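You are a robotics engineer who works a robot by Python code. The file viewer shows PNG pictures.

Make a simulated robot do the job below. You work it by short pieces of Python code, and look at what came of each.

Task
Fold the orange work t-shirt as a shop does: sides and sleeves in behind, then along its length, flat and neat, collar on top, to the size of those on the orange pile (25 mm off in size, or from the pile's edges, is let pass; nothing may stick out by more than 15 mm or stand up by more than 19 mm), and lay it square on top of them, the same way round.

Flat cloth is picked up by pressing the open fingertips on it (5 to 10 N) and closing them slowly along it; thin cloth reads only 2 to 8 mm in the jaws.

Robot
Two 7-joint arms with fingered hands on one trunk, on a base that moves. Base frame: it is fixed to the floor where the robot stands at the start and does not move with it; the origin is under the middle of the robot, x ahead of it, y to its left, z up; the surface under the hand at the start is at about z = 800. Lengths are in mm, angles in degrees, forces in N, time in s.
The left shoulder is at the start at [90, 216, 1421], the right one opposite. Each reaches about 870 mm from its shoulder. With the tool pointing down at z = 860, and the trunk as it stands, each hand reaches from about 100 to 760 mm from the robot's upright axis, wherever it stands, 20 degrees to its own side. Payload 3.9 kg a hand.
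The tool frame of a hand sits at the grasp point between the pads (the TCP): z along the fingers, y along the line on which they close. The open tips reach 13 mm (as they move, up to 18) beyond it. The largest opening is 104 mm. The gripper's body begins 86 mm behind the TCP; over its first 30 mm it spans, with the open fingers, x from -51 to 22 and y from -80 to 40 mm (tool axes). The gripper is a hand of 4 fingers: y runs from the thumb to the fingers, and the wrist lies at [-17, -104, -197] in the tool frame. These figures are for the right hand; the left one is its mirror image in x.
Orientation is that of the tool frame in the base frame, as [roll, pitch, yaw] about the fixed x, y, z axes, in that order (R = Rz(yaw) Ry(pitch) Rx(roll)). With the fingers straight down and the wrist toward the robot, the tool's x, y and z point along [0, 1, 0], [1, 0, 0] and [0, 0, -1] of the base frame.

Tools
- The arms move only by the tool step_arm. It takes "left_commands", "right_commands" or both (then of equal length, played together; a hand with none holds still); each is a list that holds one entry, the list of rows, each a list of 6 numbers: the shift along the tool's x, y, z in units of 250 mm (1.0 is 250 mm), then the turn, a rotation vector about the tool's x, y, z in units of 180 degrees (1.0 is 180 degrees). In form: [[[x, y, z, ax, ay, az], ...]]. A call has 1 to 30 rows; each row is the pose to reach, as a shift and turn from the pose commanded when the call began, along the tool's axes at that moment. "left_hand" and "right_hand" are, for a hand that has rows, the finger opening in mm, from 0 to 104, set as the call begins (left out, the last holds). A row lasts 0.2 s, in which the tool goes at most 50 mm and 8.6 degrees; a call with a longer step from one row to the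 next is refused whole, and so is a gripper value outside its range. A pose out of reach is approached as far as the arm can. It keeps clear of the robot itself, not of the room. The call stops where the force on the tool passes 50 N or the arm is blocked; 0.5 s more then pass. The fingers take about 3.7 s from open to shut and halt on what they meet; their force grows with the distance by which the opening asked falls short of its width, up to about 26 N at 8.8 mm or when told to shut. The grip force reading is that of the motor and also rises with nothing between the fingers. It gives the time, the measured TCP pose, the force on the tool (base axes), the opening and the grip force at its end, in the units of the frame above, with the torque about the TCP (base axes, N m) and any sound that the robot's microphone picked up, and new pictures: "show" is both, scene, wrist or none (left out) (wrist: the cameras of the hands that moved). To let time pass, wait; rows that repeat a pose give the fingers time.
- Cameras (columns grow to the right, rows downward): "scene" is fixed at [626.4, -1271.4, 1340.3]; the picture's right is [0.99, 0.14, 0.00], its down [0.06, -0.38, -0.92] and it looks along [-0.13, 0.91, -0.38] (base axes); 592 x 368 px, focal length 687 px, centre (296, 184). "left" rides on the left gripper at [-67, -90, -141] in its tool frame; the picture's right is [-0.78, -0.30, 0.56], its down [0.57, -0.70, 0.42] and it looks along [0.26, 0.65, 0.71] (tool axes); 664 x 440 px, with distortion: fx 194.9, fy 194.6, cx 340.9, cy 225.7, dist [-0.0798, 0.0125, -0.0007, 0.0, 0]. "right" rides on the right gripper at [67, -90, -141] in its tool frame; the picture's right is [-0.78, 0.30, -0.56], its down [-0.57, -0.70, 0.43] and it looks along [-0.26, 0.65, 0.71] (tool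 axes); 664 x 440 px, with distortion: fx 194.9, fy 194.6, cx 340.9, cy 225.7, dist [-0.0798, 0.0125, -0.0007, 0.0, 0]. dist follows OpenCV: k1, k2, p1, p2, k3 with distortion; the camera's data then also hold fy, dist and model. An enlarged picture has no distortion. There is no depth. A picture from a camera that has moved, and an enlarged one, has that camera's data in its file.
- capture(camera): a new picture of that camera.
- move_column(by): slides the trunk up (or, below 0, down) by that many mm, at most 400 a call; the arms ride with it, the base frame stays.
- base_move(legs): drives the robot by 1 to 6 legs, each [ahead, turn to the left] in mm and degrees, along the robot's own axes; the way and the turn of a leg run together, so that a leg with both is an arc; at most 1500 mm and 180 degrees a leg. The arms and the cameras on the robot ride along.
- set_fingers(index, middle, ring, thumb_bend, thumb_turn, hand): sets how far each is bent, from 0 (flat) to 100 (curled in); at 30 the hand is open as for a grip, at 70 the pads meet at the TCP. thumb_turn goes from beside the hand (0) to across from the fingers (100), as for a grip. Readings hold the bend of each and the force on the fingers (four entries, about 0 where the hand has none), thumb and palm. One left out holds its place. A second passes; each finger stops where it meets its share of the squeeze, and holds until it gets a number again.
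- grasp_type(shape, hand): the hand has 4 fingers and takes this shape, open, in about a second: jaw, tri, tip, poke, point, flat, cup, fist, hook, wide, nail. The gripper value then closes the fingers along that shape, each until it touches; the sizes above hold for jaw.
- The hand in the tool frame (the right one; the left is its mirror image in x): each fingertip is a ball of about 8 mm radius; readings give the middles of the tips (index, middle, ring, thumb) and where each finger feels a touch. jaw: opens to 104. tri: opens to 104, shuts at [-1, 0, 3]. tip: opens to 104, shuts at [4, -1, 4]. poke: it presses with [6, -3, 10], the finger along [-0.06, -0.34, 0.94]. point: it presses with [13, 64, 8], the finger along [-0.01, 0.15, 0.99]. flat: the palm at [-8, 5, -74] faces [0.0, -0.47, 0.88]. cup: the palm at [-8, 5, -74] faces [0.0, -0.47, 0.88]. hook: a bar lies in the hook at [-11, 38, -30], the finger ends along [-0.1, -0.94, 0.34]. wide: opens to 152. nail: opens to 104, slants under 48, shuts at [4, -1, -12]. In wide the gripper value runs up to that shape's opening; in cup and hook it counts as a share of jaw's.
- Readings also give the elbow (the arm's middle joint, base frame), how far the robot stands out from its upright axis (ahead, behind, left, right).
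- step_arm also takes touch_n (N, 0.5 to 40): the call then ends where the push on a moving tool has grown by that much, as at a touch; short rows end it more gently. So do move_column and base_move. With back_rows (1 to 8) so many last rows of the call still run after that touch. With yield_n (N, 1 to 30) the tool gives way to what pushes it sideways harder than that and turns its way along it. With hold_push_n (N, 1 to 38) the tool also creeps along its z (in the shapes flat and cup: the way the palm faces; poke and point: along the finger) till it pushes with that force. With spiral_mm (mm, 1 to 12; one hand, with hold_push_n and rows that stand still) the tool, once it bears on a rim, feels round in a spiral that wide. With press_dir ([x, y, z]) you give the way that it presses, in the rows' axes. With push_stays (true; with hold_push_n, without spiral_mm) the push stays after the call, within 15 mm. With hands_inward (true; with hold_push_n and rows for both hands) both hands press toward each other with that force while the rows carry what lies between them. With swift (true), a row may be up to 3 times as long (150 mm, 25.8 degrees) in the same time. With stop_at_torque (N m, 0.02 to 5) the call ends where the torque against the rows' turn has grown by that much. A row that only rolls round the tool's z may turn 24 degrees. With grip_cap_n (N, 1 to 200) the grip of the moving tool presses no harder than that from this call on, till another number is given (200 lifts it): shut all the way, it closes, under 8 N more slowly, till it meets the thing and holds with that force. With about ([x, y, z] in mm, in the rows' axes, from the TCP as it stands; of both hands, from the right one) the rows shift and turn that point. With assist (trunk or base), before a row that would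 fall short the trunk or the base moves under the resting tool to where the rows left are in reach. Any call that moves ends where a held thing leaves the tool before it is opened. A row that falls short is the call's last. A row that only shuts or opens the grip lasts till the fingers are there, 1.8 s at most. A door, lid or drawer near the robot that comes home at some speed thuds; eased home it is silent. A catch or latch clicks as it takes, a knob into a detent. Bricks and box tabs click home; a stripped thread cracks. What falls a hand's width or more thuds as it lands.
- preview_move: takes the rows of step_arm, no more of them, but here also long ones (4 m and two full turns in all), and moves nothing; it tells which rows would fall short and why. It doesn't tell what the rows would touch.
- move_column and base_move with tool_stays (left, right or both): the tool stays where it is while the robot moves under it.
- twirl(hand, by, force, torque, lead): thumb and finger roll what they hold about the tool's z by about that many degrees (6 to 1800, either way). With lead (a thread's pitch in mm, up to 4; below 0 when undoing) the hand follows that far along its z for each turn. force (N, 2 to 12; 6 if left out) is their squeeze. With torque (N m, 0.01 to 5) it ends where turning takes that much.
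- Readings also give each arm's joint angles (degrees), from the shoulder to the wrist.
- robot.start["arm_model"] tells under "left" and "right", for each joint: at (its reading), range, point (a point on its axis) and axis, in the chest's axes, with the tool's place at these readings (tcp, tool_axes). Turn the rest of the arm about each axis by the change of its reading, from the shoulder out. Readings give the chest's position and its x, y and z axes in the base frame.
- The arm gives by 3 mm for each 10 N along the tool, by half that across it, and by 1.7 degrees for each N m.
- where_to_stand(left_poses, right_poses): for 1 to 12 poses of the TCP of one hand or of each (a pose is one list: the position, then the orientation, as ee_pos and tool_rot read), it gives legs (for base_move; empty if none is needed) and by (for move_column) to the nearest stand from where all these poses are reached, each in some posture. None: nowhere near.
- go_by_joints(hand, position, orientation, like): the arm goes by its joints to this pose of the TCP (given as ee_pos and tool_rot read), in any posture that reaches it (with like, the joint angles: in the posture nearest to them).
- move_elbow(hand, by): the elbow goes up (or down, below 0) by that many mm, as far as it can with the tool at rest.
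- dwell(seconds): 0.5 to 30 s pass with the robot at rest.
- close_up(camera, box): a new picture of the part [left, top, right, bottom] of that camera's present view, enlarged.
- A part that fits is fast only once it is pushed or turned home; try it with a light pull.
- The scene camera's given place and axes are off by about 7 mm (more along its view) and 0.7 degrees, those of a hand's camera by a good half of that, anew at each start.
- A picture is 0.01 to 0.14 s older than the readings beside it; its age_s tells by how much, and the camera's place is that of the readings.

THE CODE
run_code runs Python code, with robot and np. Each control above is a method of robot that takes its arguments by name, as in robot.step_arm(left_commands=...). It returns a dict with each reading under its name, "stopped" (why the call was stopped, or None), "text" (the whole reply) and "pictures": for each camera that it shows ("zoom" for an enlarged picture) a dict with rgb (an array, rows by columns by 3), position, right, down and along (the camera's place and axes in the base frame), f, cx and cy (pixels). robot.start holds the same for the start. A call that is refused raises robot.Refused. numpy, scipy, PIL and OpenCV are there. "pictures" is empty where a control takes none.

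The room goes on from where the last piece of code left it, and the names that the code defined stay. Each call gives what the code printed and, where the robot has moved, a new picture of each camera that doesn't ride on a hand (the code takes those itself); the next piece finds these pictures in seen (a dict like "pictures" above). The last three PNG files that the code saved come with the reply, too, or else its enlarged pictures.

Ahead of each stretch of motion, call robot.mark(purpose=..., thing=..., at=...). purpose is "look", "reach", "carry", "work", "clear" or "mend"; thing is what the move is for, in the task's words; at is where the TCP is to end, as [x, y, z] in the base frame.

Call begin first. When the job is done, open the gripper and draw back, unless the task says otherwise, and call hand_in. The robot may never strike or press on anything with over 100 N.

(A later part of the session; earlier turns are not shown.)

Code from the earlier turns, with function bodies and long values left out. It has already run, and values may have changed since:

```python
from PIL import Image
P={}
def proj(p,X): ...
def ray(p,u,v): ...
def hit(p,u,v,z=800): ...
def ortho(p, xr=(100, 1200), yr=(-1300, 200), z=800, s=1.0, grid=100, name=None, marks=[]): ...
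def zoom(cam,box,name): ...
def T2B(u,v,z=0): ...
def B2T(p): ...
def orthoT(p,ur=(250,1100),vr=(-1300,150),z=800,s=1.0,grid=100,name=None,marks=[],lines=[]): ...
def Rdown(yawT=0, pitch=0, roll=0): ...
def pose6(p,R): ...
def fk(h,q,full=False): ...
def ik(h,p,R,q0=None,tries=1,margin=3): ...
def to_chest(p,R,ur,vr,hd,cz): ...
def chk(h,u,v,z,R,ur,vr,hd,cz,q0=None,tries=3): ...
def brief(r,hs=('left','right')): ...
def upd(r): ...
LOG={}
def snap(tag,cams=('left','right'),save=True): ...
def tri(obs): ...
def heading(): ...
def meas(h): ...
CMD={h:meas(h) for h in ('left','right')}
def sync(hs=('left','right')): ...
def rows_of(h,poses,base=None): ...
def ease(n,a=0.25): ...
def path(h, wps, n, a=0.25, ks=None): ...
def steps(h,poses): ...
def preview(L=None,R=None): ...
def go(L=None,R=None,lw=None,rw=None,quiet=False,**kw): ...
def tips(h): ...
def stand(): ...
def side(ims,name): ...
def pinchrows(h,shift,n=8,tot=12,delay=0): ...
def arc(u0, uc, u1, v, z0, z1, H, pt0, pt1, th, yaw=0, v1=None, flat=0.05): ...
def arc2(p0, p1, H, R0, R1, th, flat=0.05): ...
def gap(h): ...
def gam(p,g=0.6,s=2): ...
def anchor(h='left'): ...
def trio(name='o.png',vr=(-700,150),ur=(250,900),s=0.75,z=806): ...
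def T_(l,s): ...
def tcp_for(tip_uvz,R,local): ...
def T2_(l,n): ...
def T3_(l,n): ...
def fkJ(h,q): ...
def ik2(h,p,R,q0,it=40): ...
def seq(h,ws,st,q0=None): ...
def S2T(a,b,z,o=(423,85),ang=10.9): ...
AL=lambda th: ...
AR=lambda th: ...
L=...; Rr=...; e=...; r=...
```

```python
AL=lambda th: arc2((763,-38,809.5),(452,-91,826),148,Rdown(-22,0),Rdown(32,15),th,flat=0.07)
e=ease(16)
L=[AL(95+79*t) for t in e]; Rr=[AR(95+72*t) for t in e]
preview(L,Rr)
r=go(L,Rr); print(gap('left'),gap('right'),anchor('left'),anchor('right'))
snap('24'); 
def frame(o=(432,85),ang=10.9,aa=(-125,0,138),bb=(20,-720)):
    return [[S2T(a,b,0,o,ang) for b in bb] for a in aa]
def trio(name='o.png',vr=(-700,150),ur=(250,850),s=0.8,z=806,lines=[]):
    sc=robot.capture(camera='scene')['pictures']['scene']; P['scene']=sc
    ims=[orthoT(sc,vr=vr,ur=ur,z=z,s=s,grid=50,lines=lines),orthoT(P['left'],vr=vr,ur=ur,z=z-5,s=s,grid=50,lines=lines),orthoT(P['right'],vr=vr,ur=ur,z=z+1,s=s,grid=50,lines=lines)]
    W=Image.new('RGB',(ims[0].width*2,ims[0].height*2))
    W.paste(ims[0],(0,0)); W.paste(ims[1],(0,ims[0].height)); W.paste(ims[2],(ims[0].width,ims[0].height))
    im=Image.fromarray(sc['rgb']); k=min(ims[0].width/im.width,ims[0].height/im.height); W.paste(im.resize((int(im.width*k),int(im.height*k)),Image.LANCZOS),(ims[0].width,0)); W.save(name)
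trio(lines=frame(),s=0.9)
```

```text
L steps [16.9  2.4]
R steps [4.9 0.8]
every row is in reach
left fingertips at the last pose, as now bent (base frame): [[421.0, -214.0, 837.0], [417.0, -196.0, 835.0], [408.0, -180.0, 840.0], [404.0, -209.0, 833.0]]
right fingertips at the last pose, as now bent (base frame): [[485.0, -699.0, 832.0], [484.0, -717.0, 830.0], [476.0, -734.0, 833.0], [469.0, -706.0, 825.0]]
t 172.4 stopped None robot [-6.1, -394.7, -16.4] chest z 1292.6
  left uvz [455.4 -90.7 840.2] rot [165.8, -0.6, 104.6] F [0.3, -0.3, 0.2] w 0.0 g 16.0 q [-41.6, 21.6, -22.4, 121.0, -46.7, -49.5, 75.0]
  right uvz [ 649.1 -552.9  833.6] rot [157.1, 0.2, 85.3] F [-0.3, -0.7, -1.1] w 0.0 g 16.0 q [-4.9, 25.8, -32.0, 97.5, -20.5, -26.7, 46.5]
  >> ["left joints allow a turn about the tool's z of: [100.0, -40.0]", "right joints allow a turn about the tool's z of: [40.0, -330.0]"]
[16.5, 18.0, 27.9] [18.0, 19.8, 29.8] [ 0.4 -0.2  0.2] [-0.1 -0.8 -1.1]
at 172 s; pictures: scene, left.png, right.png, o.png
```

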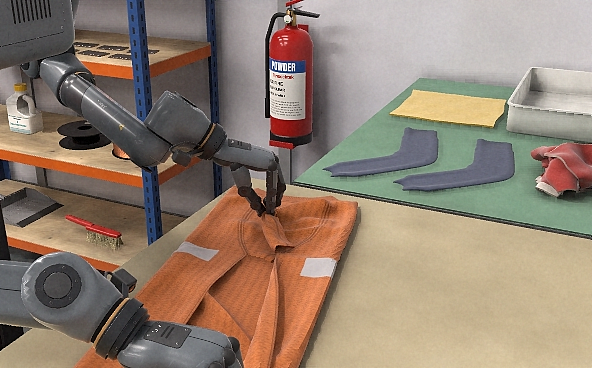

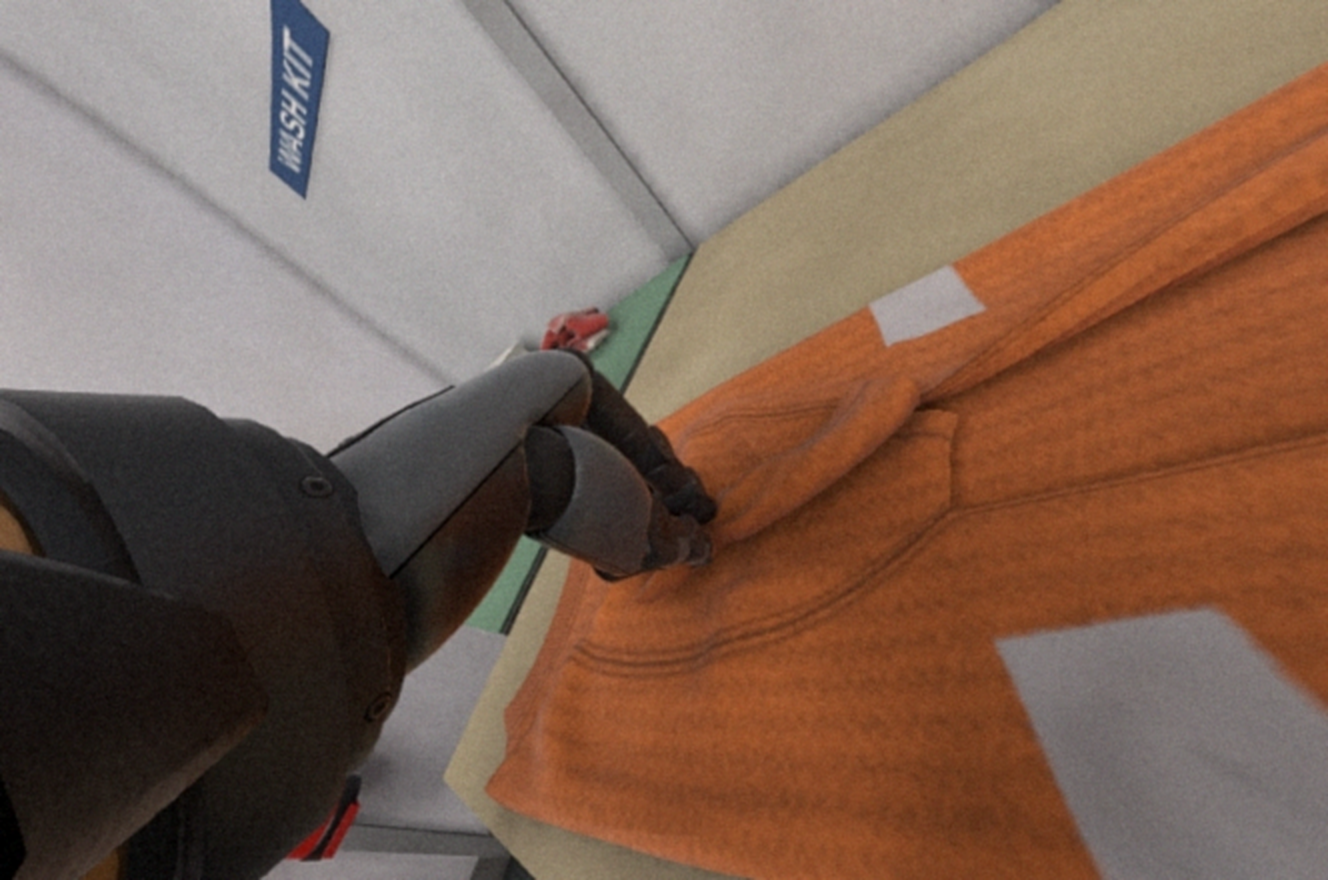

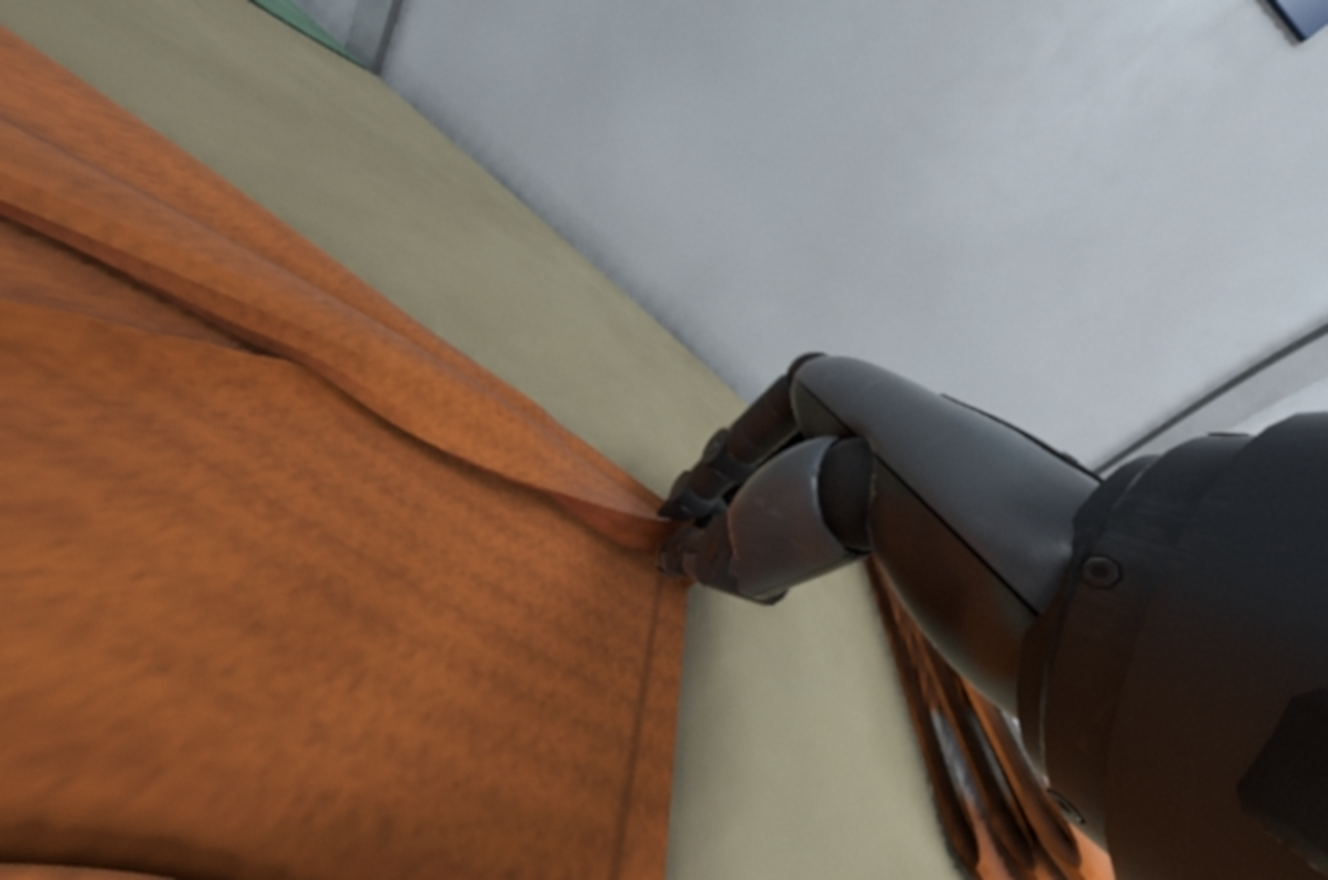

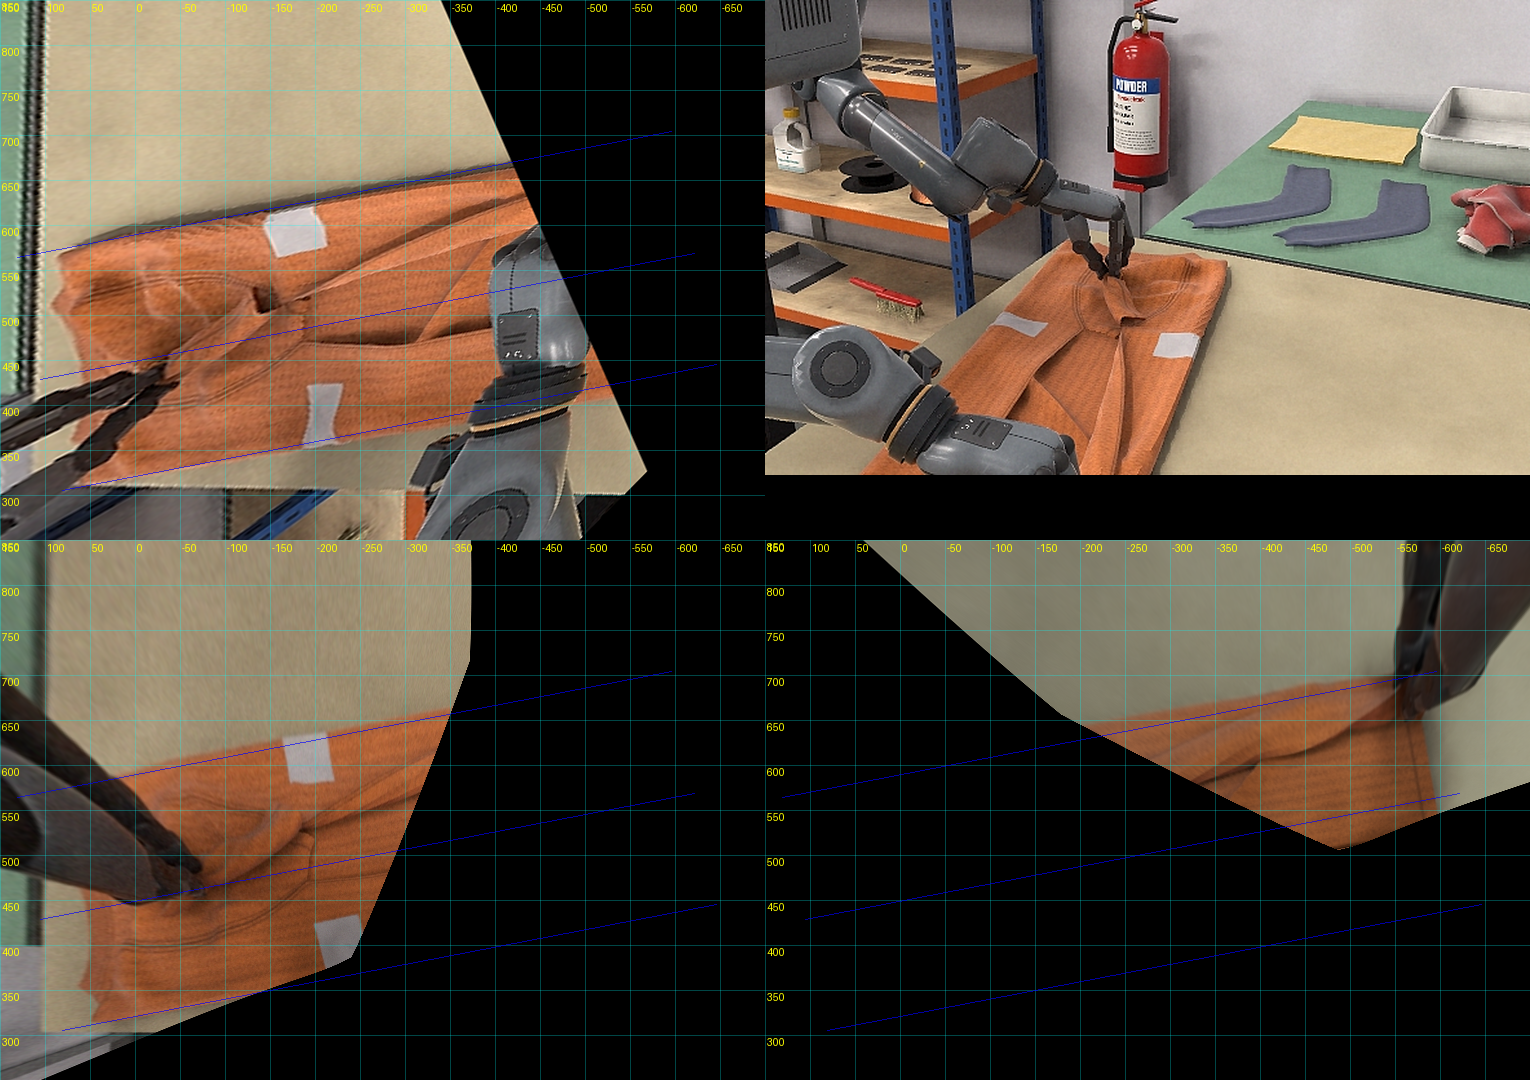

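```python
L=path('left',[((453,-91,829),Rdown(32,14))],4); Rr=path('right',[((648,-553,830),Rdown(11,22))],4)
r=go(L,Rr,quiet=True)
L=path('left',[((455,-90,838),Rdown(32,10)),((470,-84,858),Rdown(32,-8)),((486,-78,862),Rdown(32,-26))],13)
Rr=path('right',[((651,-552,840),Rdown(11,15)),((664,-550,858),Rdown(11,-6)),((680,-547,862),Rdown(11,-26))],13)
r=go(L,Rr,lw=40,rw=40)
snap('25',save=False)
a=zoom('left',[290,190,530,350],'z1.png'); b=zoom('right',[170,190,410,350],'z2.png'); c=zoom('scene',[215,170,355,290],'z3.png')
LOG['25_zl']=a; LOG['25_zr']=b; LOG['25_zs']=c
gam(a,0.75,1.5).save('z1.png'); gam(b,0.75,1.5).save('z2.png'); gam(c,0.9,1.5).save('z3.png')
```

```text
>> ["left joints allow a turn about the tool's z of: [100.0, -40.0]", "right joints allow a turn about the tool's z of: [40.0, -330.0]"]
t 176.6 stopped None robot [-6.1, -394.7, -16.4] chest z 1292.3
  left uvz [486.5 -78.  861. ] rot [-153.7, -0.5, 106.7] F [0.2, -0.3, 0.2] w 39.3 g 0.1 q [-14.2, 24.1, -7.3, 121.2, 14.1, -95.4, 46.4]
  right uvz [ 680.1 -547.2  859.1] rot [-154.1, 0.0, 85.4] F [0.5, 2.0, 1.3] w 40.5 g 0.0 q [35.2, 29.2, -41.9, 81.4, 39.4, -80.4, 28.6]
  >> ["left joints allow a turn about the tool's z of: [230.0, -50.0]", "right joints allow a turn about the tool's z of: [90.0, -70.0]"]
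at 177 s; pictures: scene, z1.png, z2.png, z3.png
```

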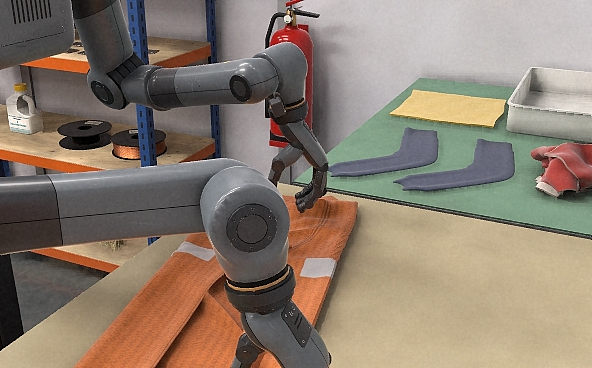

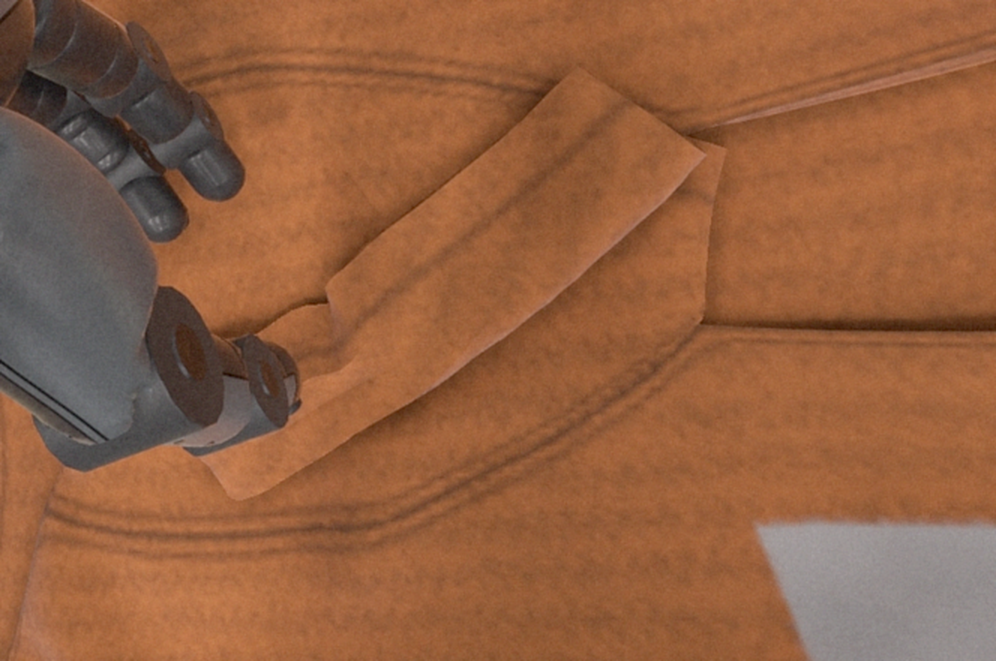

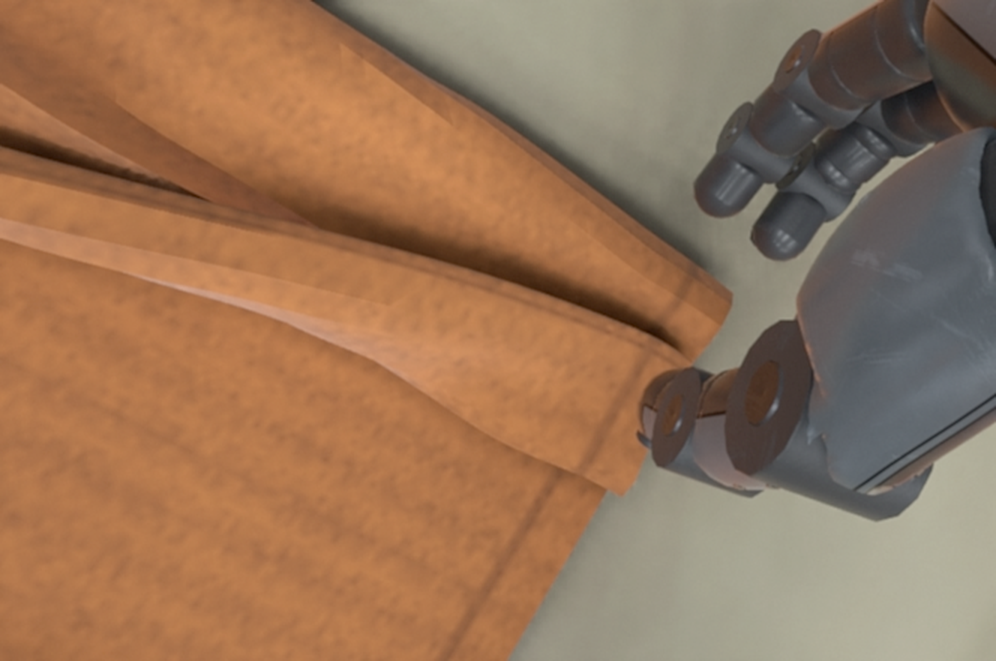

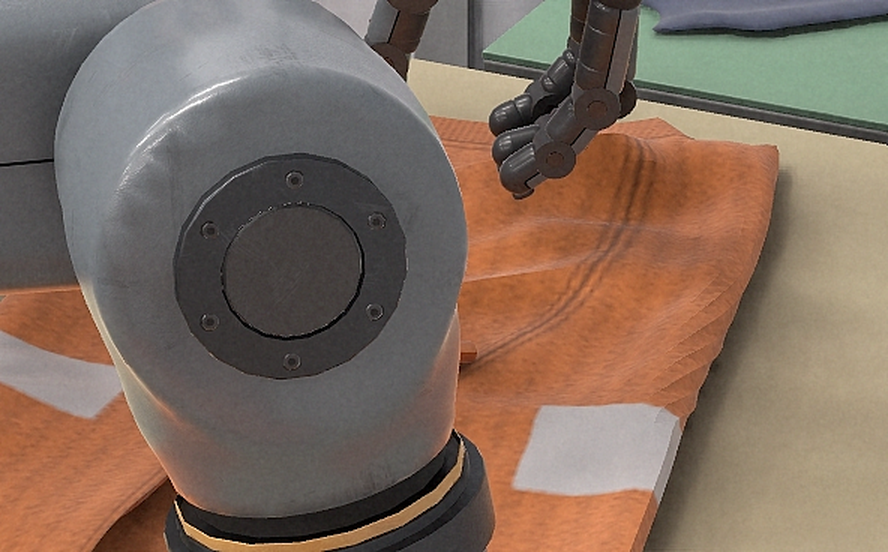

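```python
for z in (815,828):
    print(z,'cuff edge',[B2T(hit(LOG['25_zl'],u/1.5,v/1.5,z)).round().tolist()[:2] for u,v in [(580,67),(450,180),(326,285),(325,303),(245,335)]],'fold',[B2T(hit(LOG['25_zl'],u/1.5,v/1.5,z)).round().tolist()[:2] for u,v in [(706,155),(470,360),(238,498)]])
for z in (812,825):
    print(z,'strip edge',[B2T(hit(LOG['25_zr'],u/1.5,v/1.5,z)).round().tolist()[:2] for u,v in [(690,362),(600,318),(450,265),(300,222)]],'fold',[B2T(hit(LOG['25_zr'],u/1.5,v/1.5,z)).round().tolist()[:2] for u,v in [(622,495),(480,430)]],'crease corner',B2T(hit(LOG['25_zr'],732/1.5,298/1.5,z)).round())
print(tips('left'),tips('right'))
```

```text
815 cuff edge [[538.0, -167.0], [510.0, -133.0], [481.0, -98.0], [476.0, -97.0], [466.0, -72.0]] fold [[514.0, -193.0], [462.0, -136.0], [418.0, -69.0]]
828 cuff edge [[536.0, -165.0], [510.0, -134.0], [482.0, -101.0], [478.0, -100.0], [468.0, -77.0]] fold [[514.0, -190.0], [465.0, -137.0], [423.0, -74.0]]
812 strip edge [[668.0, -575.0], [659.0, -545.0], [642.0, -504.0], [626.0, -470.0]] fold [[628.0, -585.0], [617.0, -541.0]] crease corner [ 691. -572.  812.]
825 strip edge [[667.0, -570.0], [659.0, -541.0], [643.0, -503.0], [627.0, -471.0]] fold [[629.0, -579.0], [619.0, -538.0]] crease corner [ 688. -567.  825.]
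[[510.5 -73.4 845.1]
 [500.4 -56.2 845.2]
 [489.7 -37.7 847.8]
 [463.7 -92.3 871.1]] [[ 701.2 -534.1  842.4]
 [ 705.4 -553.4  843.1]
 [ 710.6 -574.3  846.4]
 [ 653.  -552.3  868.4]]
at 177 s; pictures: none, as the robot has not moved
```

```python
robot.mark(purpose='work',thing='turned-back far cuff and side edge of the orange work t-shirt',at=[float(x) for x in T2B(430,-175,830)])
RL=Rdown(38,-26); RR_=Rdown(16,-26)
FL=(1,28,4); FR=(-1,28,4)
L=path('left',[(tcp_for((510,-106,816),RL,FL),RL)],7); Rr=path('right',[(tcp_for((675,-546,818),RR_,FR),RR_)],7)
preview(L,Rr)
r=go(L,Rr)
print(tips('left'),tips('right'))
a=zoom('left',[290,190,530,350],'z1.png'); b=zoom('right',[170,190,410,350],'z2.png')
LOG['26_zl']=a; LOG['26_zr']=b
gam(a,0.75,1.5).save('z1.png'); gam(b,0.75,1.5).save('z2.png')
```

```text
L steps [10.1  1.1]
R steps [7.6 1. ]
every row is in reach
left fingertips at the last pose, as now bent (base frame): [[467.0, -247.0, 815.0], [460.0, -228.0, 815.0], [452.0, -209.0, 818.0], [417.0, -258.0, 841.0]]
right fingertips at the last pose, as now bent (base frame): [[505.0, -696.0, 815.0], [505.0, -716.0, 815.0], [507.0, -737.0, 818.0], [455.0, -705.0, 841.0]]
t 178.4 stopped None robot [-6.1, -394.7, -16.4] chest z 1292.4
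  left uvz [ 492.5 -121.7  830.8] rot [-153.9, -0.3, 112.8] F [0.3, -0.1, 0.3] w 39.3 g 0.1 q [-13.2, 19.2, -13.8, 116.9, 6.5, -93.1, 55.2]
  right uvz [ 652.5 -551.5  831.6] rot [-154.2, 0.1, 90.1] F [0.6, 2.1, 3.6] w 40.1 g 0.0 q [30.5, 30.9, -43.3, 85.1, 38.3, -77.5, 25.4]
  >> ["left joints allow a turn about the tool's z of: [240.0, -40.0]", "right joints allow a turn about the tool's z of: [100.0, -70.0]"]
[[ 515.9 -114.6  815. ]
 [ 504.1  -98.6  815. ]
 [ 491.5  -81.3  817.6]
 [ 471.3 -138.3  840.8]] [[ 671.3 -536.7  816.1]
 [ 676.8 -556.1  816.1]
 [ 685.1 -576.   819. ]
 [ 625.8 -558.8  840.8]]
at 178 s; pictures: scene, z1.png, z2.png
```

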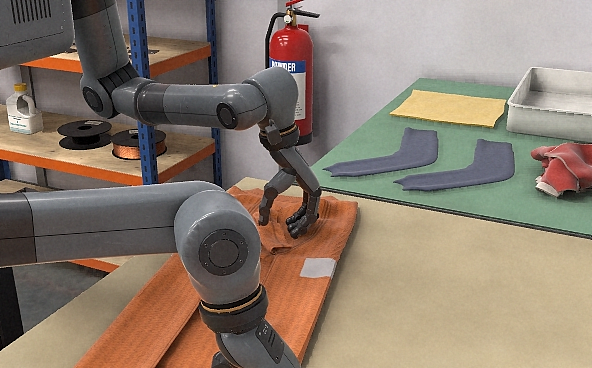

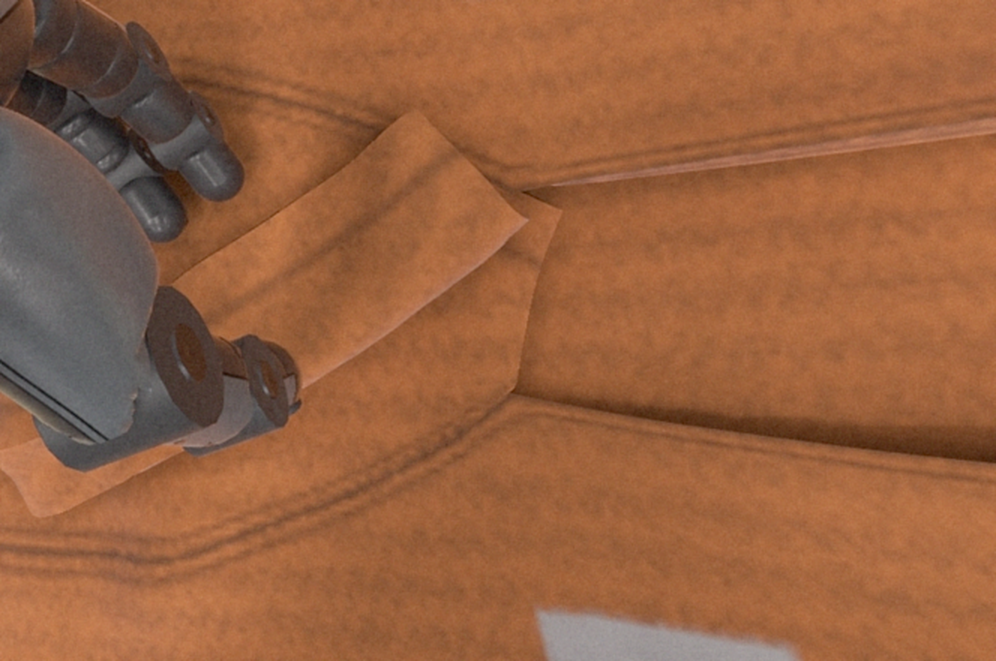

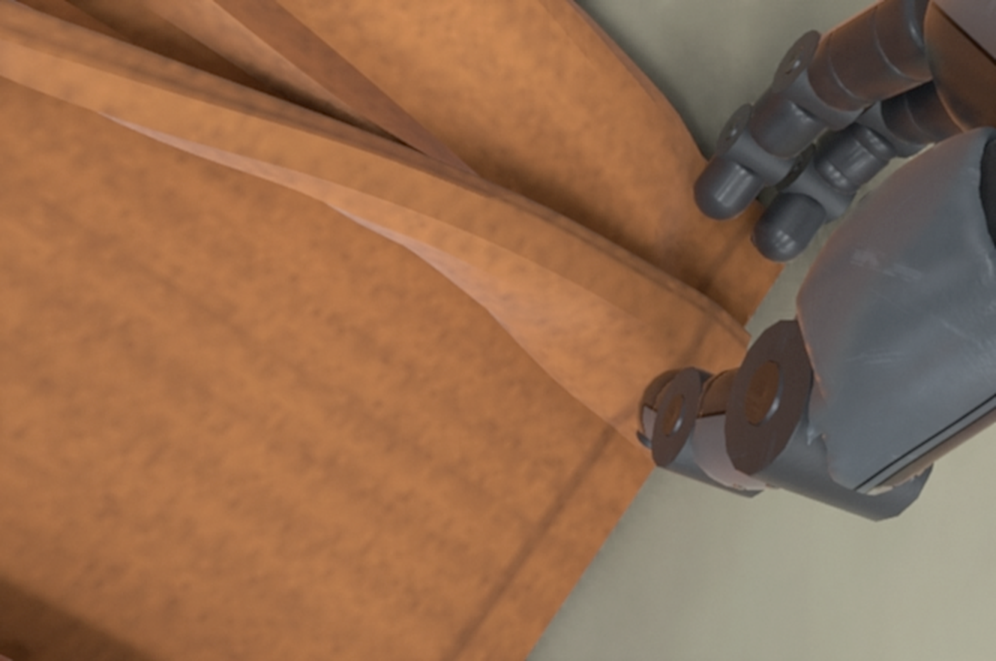

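```python
for n,l,m in [('cuff corner',(580,67),(416,110)),('fold corner',(706,155),(528,220)),('near cuff corner',(725,148),(562,210))]:
    print(n,tri([('25_zl',l[0]/1.5,l[1]/1.5),('26_zl',m[0]/1.5,m[1]/1.5)]))
def sweep(h,p0,yaw,loc,prof):
    n=np.array([np.cos(np.radians(yaw)),np.sin(np.radians(yaw)),0]); W=[]
    for dn,dz,pt in prof:
        R=Rdown(yaw,pt); W.append((tcp_for(np.array(p0)+n*dn+[0,0,dz],R,loc),R))
    return W
sync()
WL=sweep('left',(510,-106,815),38,FL,[(-12,-0.5,-26),(-24,1,-26),(-38,14,-26),(-56,22,-24),(-76,14,-20),(-90,5,-16)])
WR=sweep('right',(674,-546,818.5),16,FR,[(-10,0,-26),(-22,2,-26),(-36,15,-26),(-55,24,-24),(-76,15,-20),(-92,4,-16)])
L=path('left',WL,24,a=0.12); Rr=path('right',WR,24,a=0.12)
r=go(L,Rr)
a=zoom('left',[290,190,530,350],'z1.png'); b=zoom('right',[170,190,410,350],'z2.png')
gam(a,0.75,1.5).save('z1.png'); gam(b,0.75,1.5).save('z2.png')
```

```text
cuff corner (array([ 537.9, -166.7,  816.3]), [0.3, 0.3])
fold corner (array([ 513.9, -192.5,  817.5]), [0.2, 0.2])
near cuff corner (array([ 516.4, -200.5,  800.6]), [0.1, 0.1])
t 183.7 stopped None robot [-6.1, -394.7, -16.4] chest z 1291.6
  left uvz [ 418.8 -177.6  831.4] rot [-163.8, 0.0, 112.3] F [0.3, -0.1, 0.4] w 39.3 g 0.1 q [-29.7, 20.0, -29.8, 128.3, -15.8, -84.5, 66.4]
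  right uvz [ 560.1 -578.7  833.2] rot [-163.5, -0.1, 90.9] F [0.7, 1.9, 1.0] w 40.7 g 0.0 q [8.7, 44.0, -40.2, 112.5, 28.0, -70.0, 31.3]
  >> ["left joints allow a turn about the tool's z of: [280.0, -50.0]", "right joints allow a turn about the tool's z of: [100.0, -200.0]"]
at 184 s; pictures: scene, z1.png, z2.png
```

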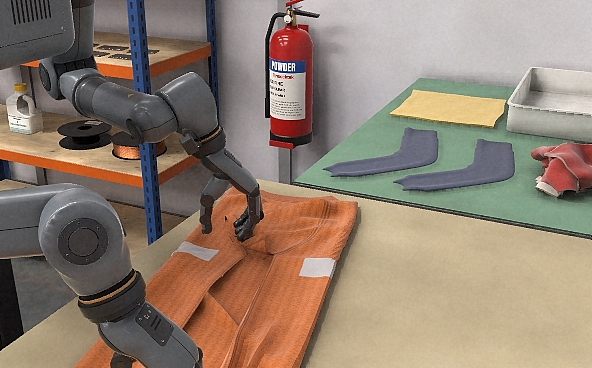

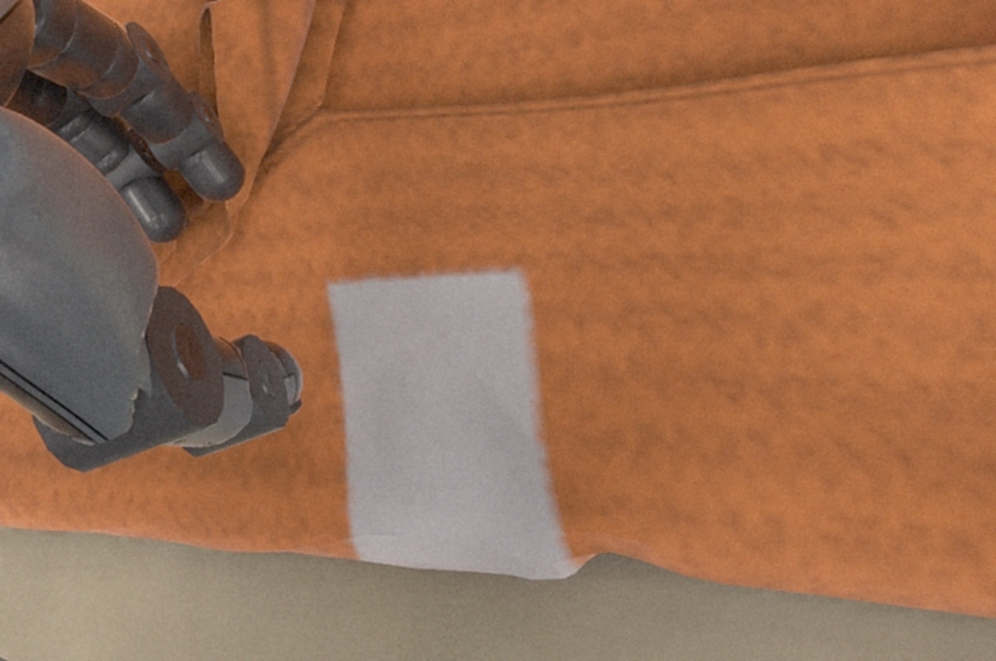

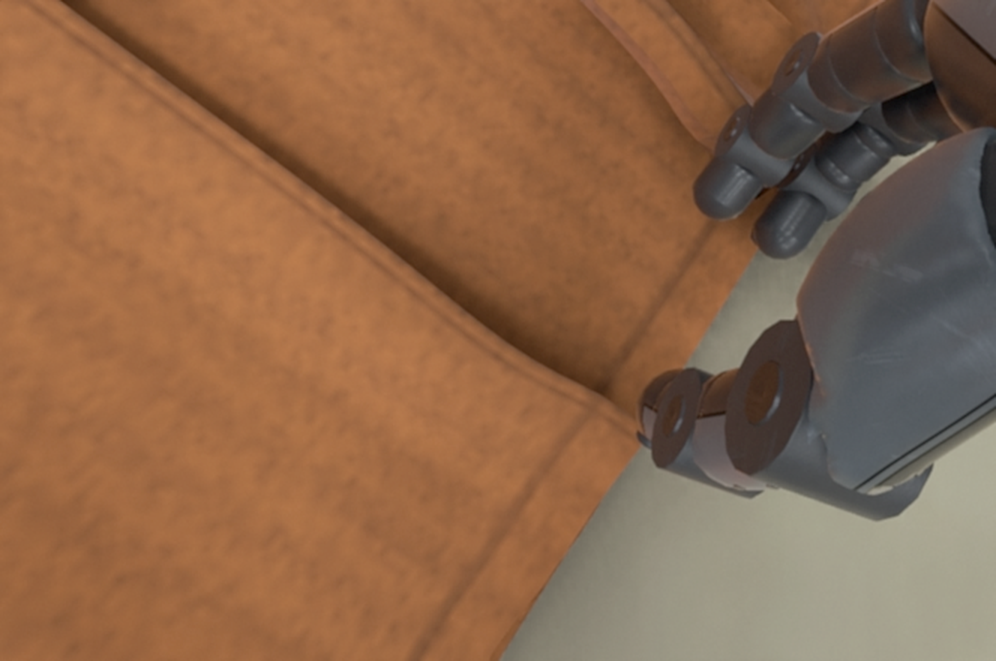

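```python
robot.mark(purpose='clear',thing='far side and sleeve of the orange work t-shirt',at=[float(x) for x in T2B(520,-170,940)])
L=path('left',[((425,-178,870),Rdown(32,-12)),((520,-165,945),Rdown(0,-8))],12)
Rr=path('right',[((562,-582,872),Rdown(16,-12)),((610,-625,945),Rdown(25,-8))],12)
r=go(L,Rr)
snap('27',save=False); trio(lines=frame(),s=0.9)
a=zoom('left',[340,170,660,440],'z1.png'); b=zoom('right',[80,170,380,400],'z2.png')
LOG['27_zl']=a; LOG['27_zr']=b
gam(a,0.75,1.5).save('z1.png'); gam(b,0.75,1.5).save('z2.png'); Image.open('o.png').save('o2.png')
```

```text
t 186.5 stopped None robot [-6.1, -394.7, -16.4] chest z 1292.1
  left uvz [ 519.4 -164.   945.3] rot [-171.9, -0.2, 74.6] F [0.3, -0.3, 0.3] w 39.3 g 0.0 q [-12.1, 32.4, -19.5, 136.8, 10.8, -86.7, 33.6]
  right uvz [ 610.7 -624.7  944.6] rot [-171.5, -0.3, 100.0] F [0.2, 1.2, 0.5] w 40.7 g 0.0 q [12.0, 54.5, -26.8, 119.3, 46.1, -69.2, 17.3]
  >> ["left joints allow a turn about the tool's z of: [240.0, -70.0]", "right joints allow a turn about the tool's z of: [80.0, -200.0]"]
at 186 s; pictures: scene, z1.png, z2.png, o2.png
```

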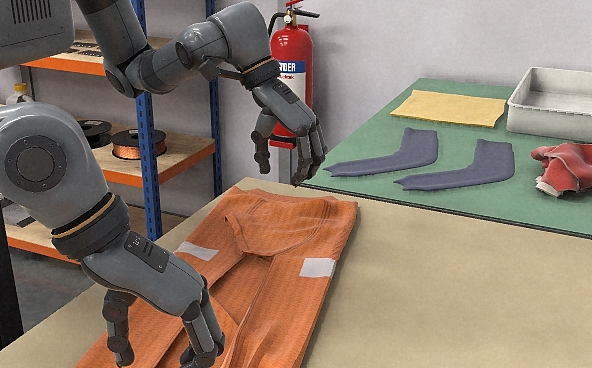

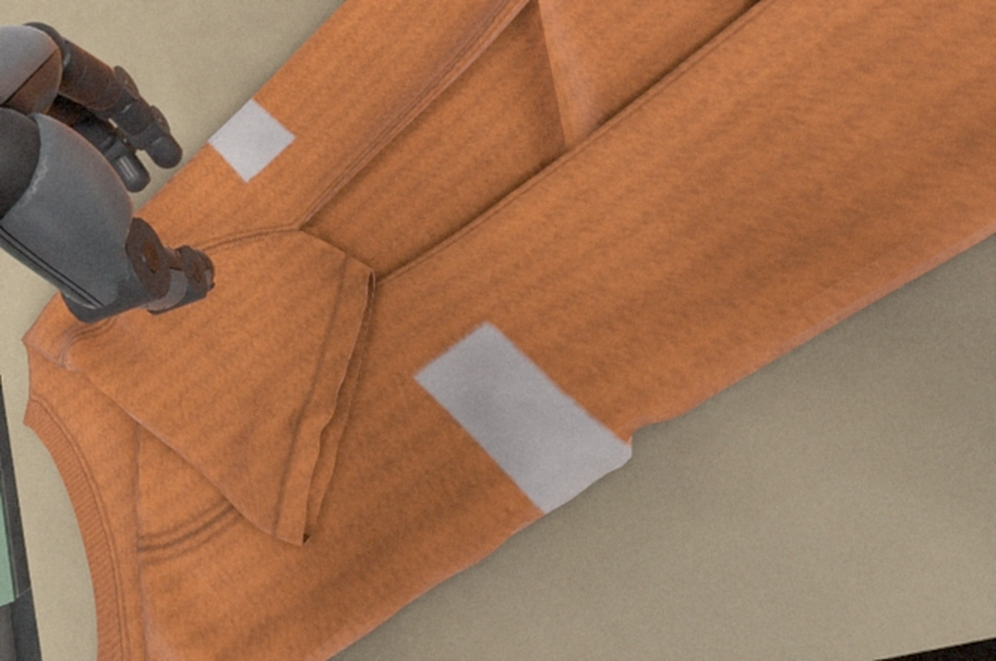

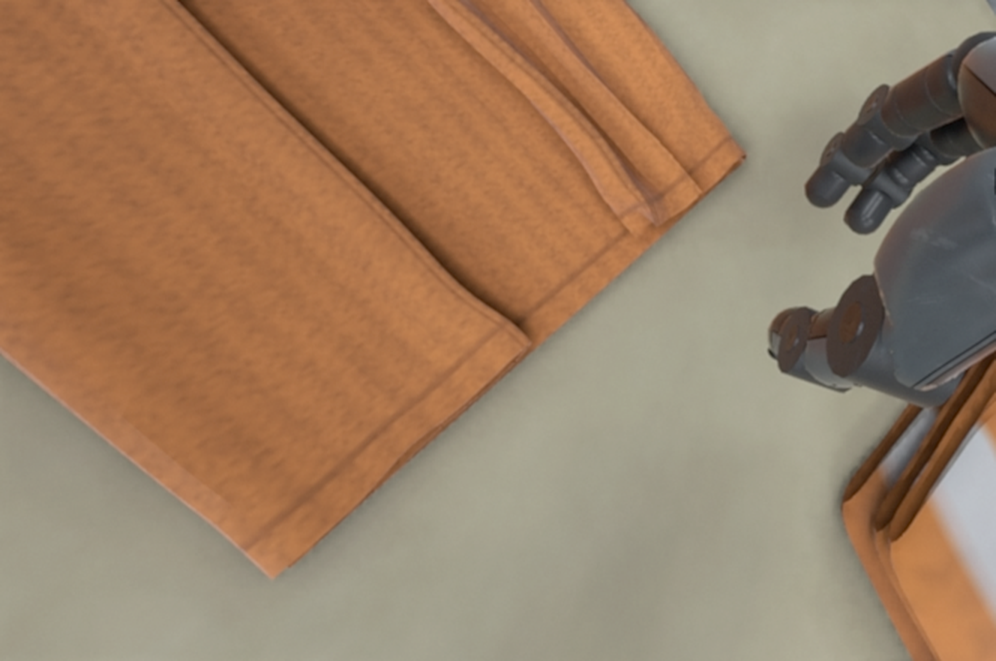

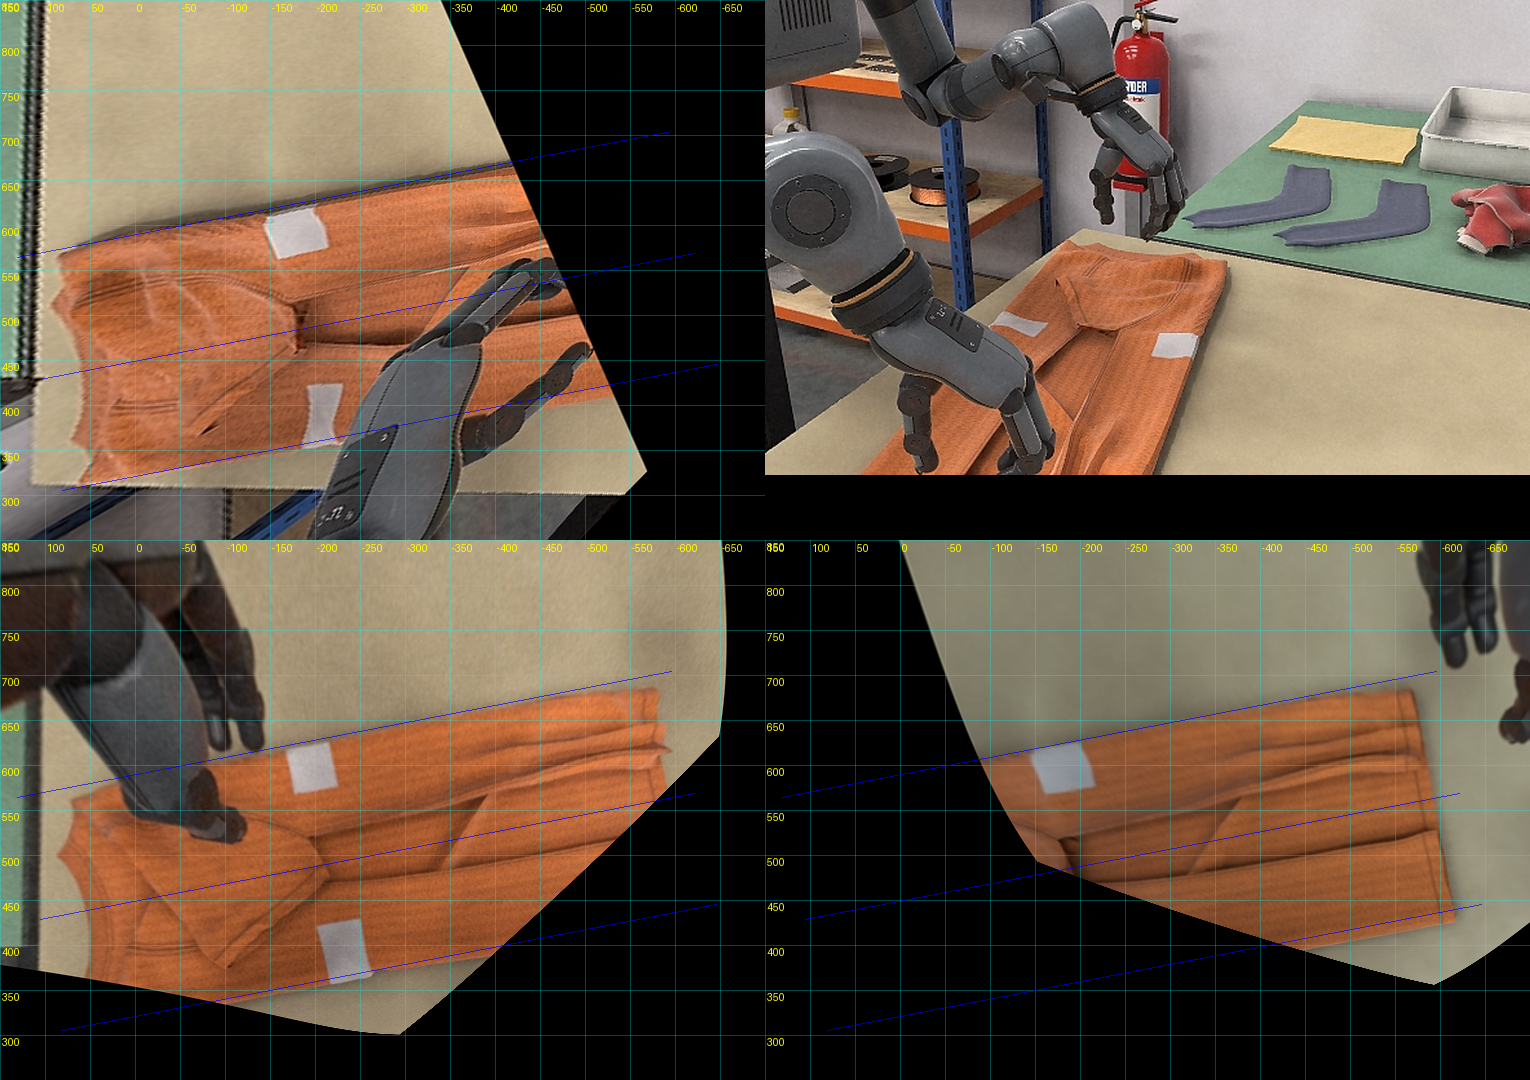

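```python
b=zoom('right',[200,150,320,250],'z2.png'); gam(b,0.75,1.5).save('z2.png'); LOG['28_zr']=b
a=zoom('left',[490,30,640,180],'z1.png'); gam(a,0.75,1.5).save('z1.png'); LOG['28_zl']=a
```

```text
at 186 s; pictures: z2.png, z1.png
```

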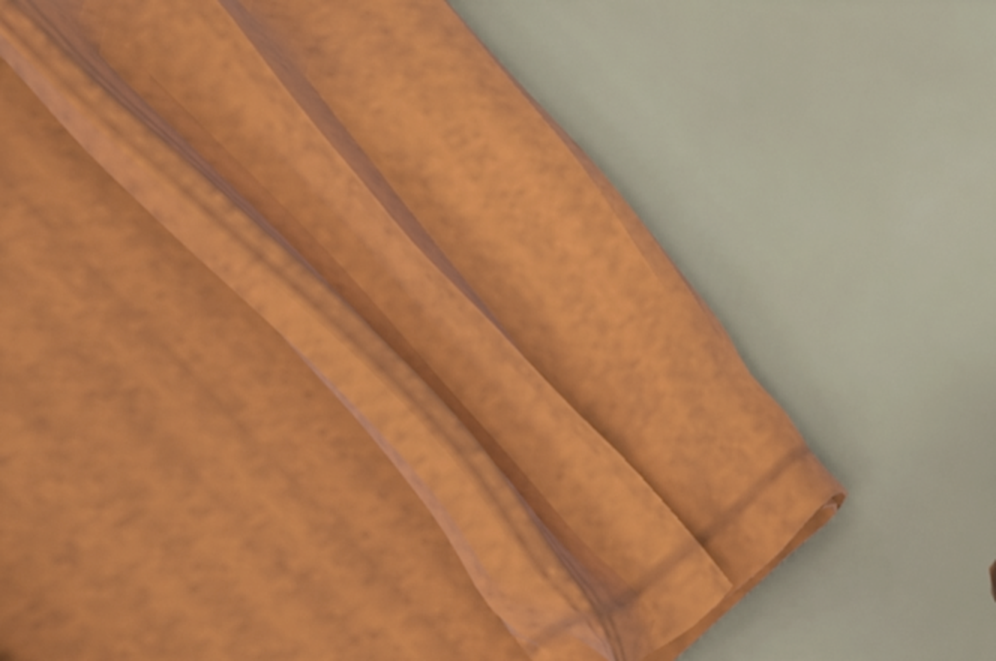

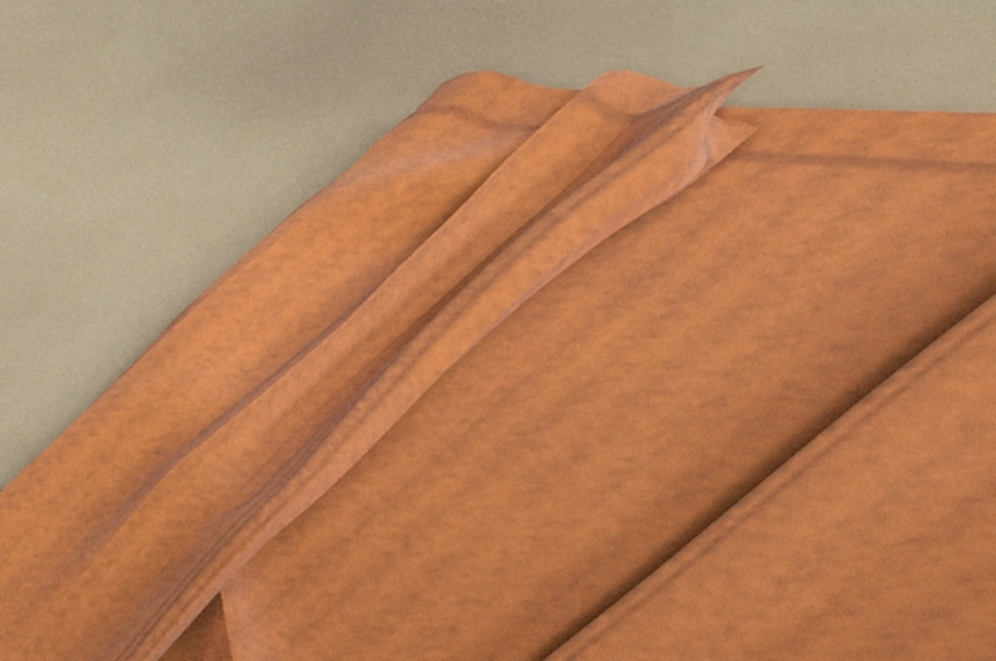

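```python
robot.mark(purpose='work',thing='far side edge of the orange work t-shirt, smoothing',at=[float(x) for x in T2B(555,-560,826)])
RR_=Rdown(11,-14); sync(('right',))
Rr=path('right',[(tcp_for((630,-556,865),RR_,FR),RR_),(tcp_for((624,-548,820),RR_,FR),RR_)],12)
r=go(None,Rr)
F0=np.array(r['right_wrist_force']); print(tips('right'))
r=go(None,[CMD['right']]*4,hold_push_n=2)
print(tips('right'))
p,R=CMD['right']; d=T2B(-37,-7,0)
r=go(None,[(p+d*t,R) for t in ease(9)],hold_push_n=2)
print(tips('right'))
Rr=path('right',[((560,-566,870),Rdown(18,-10)),((560,-625,935),Rdown(45,-6))],10)
r=go(None,Rr)
snap('29',cams=('right',),save=False)
a=zoom('left',[490,30,640,180],'z1.png'); gam(a,0.75,1.5).save('z1.png')
gam(P['right'],0.8,2).save('right.png')
```

```text
t 189.2 stopped None robot [-6.1, -394.7, -16.4] chest z 1292.1
  right uvz [ 598.3 -553.1  830.1] rot [-166.1, 0.0, 85.5] F [0.5, 1.1, 1.1] w 40.7 g 0.0 q [14.0, 38.3, -42.8, 105.5, 23.3, -69.4, 37.6]
  >> ["right joints allow a turn about the tool's z of: [100.0, -160.0]"]
[[ 620.8 -539.3  819.5]
 [ 626.3 -559.2  818.9]
 [ 630.8 -579.7  822.8]
 [ 569.8 -558.5  833.5]]
t 190.2 stopped None robot [-6.1, -394.7, -16.4] chest z 1292.1
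  right uvz [ 598.6 -553.   829.3] rot [-166.1, 0.0, 85.5] F [0.3, 1.3, 1.0] w 40.7 g 0.1 q [14.0, 38.2, -42.8, 105.3, 23.2, -69.2, 37.6]
  >> ["right joints allow a turn about the tool's z of: [100.0, -160.0]"]
[[ 621.2 -539.2  818.7]
 [ 626.7 -559.1  818.1]
 [ 631.2 -579.6  822. ]
 [ 570.2 -558.4  832.7]]
t 192.4 stopped None robot [-6.1, -394.7, -16.4] chest z 1292.1
  right uvz [ 561.7 -559.7  831.2] rot [-166.2, 0.0, 85.5] F [0.5, 1.4, 1.0] w 40.7 g 0.0 q [7.9, 41.3, -42.2, 112.5, 20.7, -69.6, 39.2]
  >> ["right joints allow a turn about the tool's z of: [90.0, -210.0]"]
[[ 584.3 -545.9  820.7]
 [ 589.8 -565.8  820.1]
 [ 594.3 -586.4  824. ]
 [ 533.3 -565.1  834.5]]
t 195.0 stopped None robot [-6.1, -394.7, -16.4] chest z 1292.1
  right uvz [ 560.2 -625.2  935.3] rot [-174.0, 0.1, 119.8] F [0.1, 1.0, 0.4] w 40.7 g 0.0 q [5.1, 65.9, -26.1, 126.2, 59.6, -57.8, -1.9]
  >> ["right joints allow a turn about the tool's z of: [100.0, -190.0]"]
at 195 s; pictures: scene, z1.png, right.png
```

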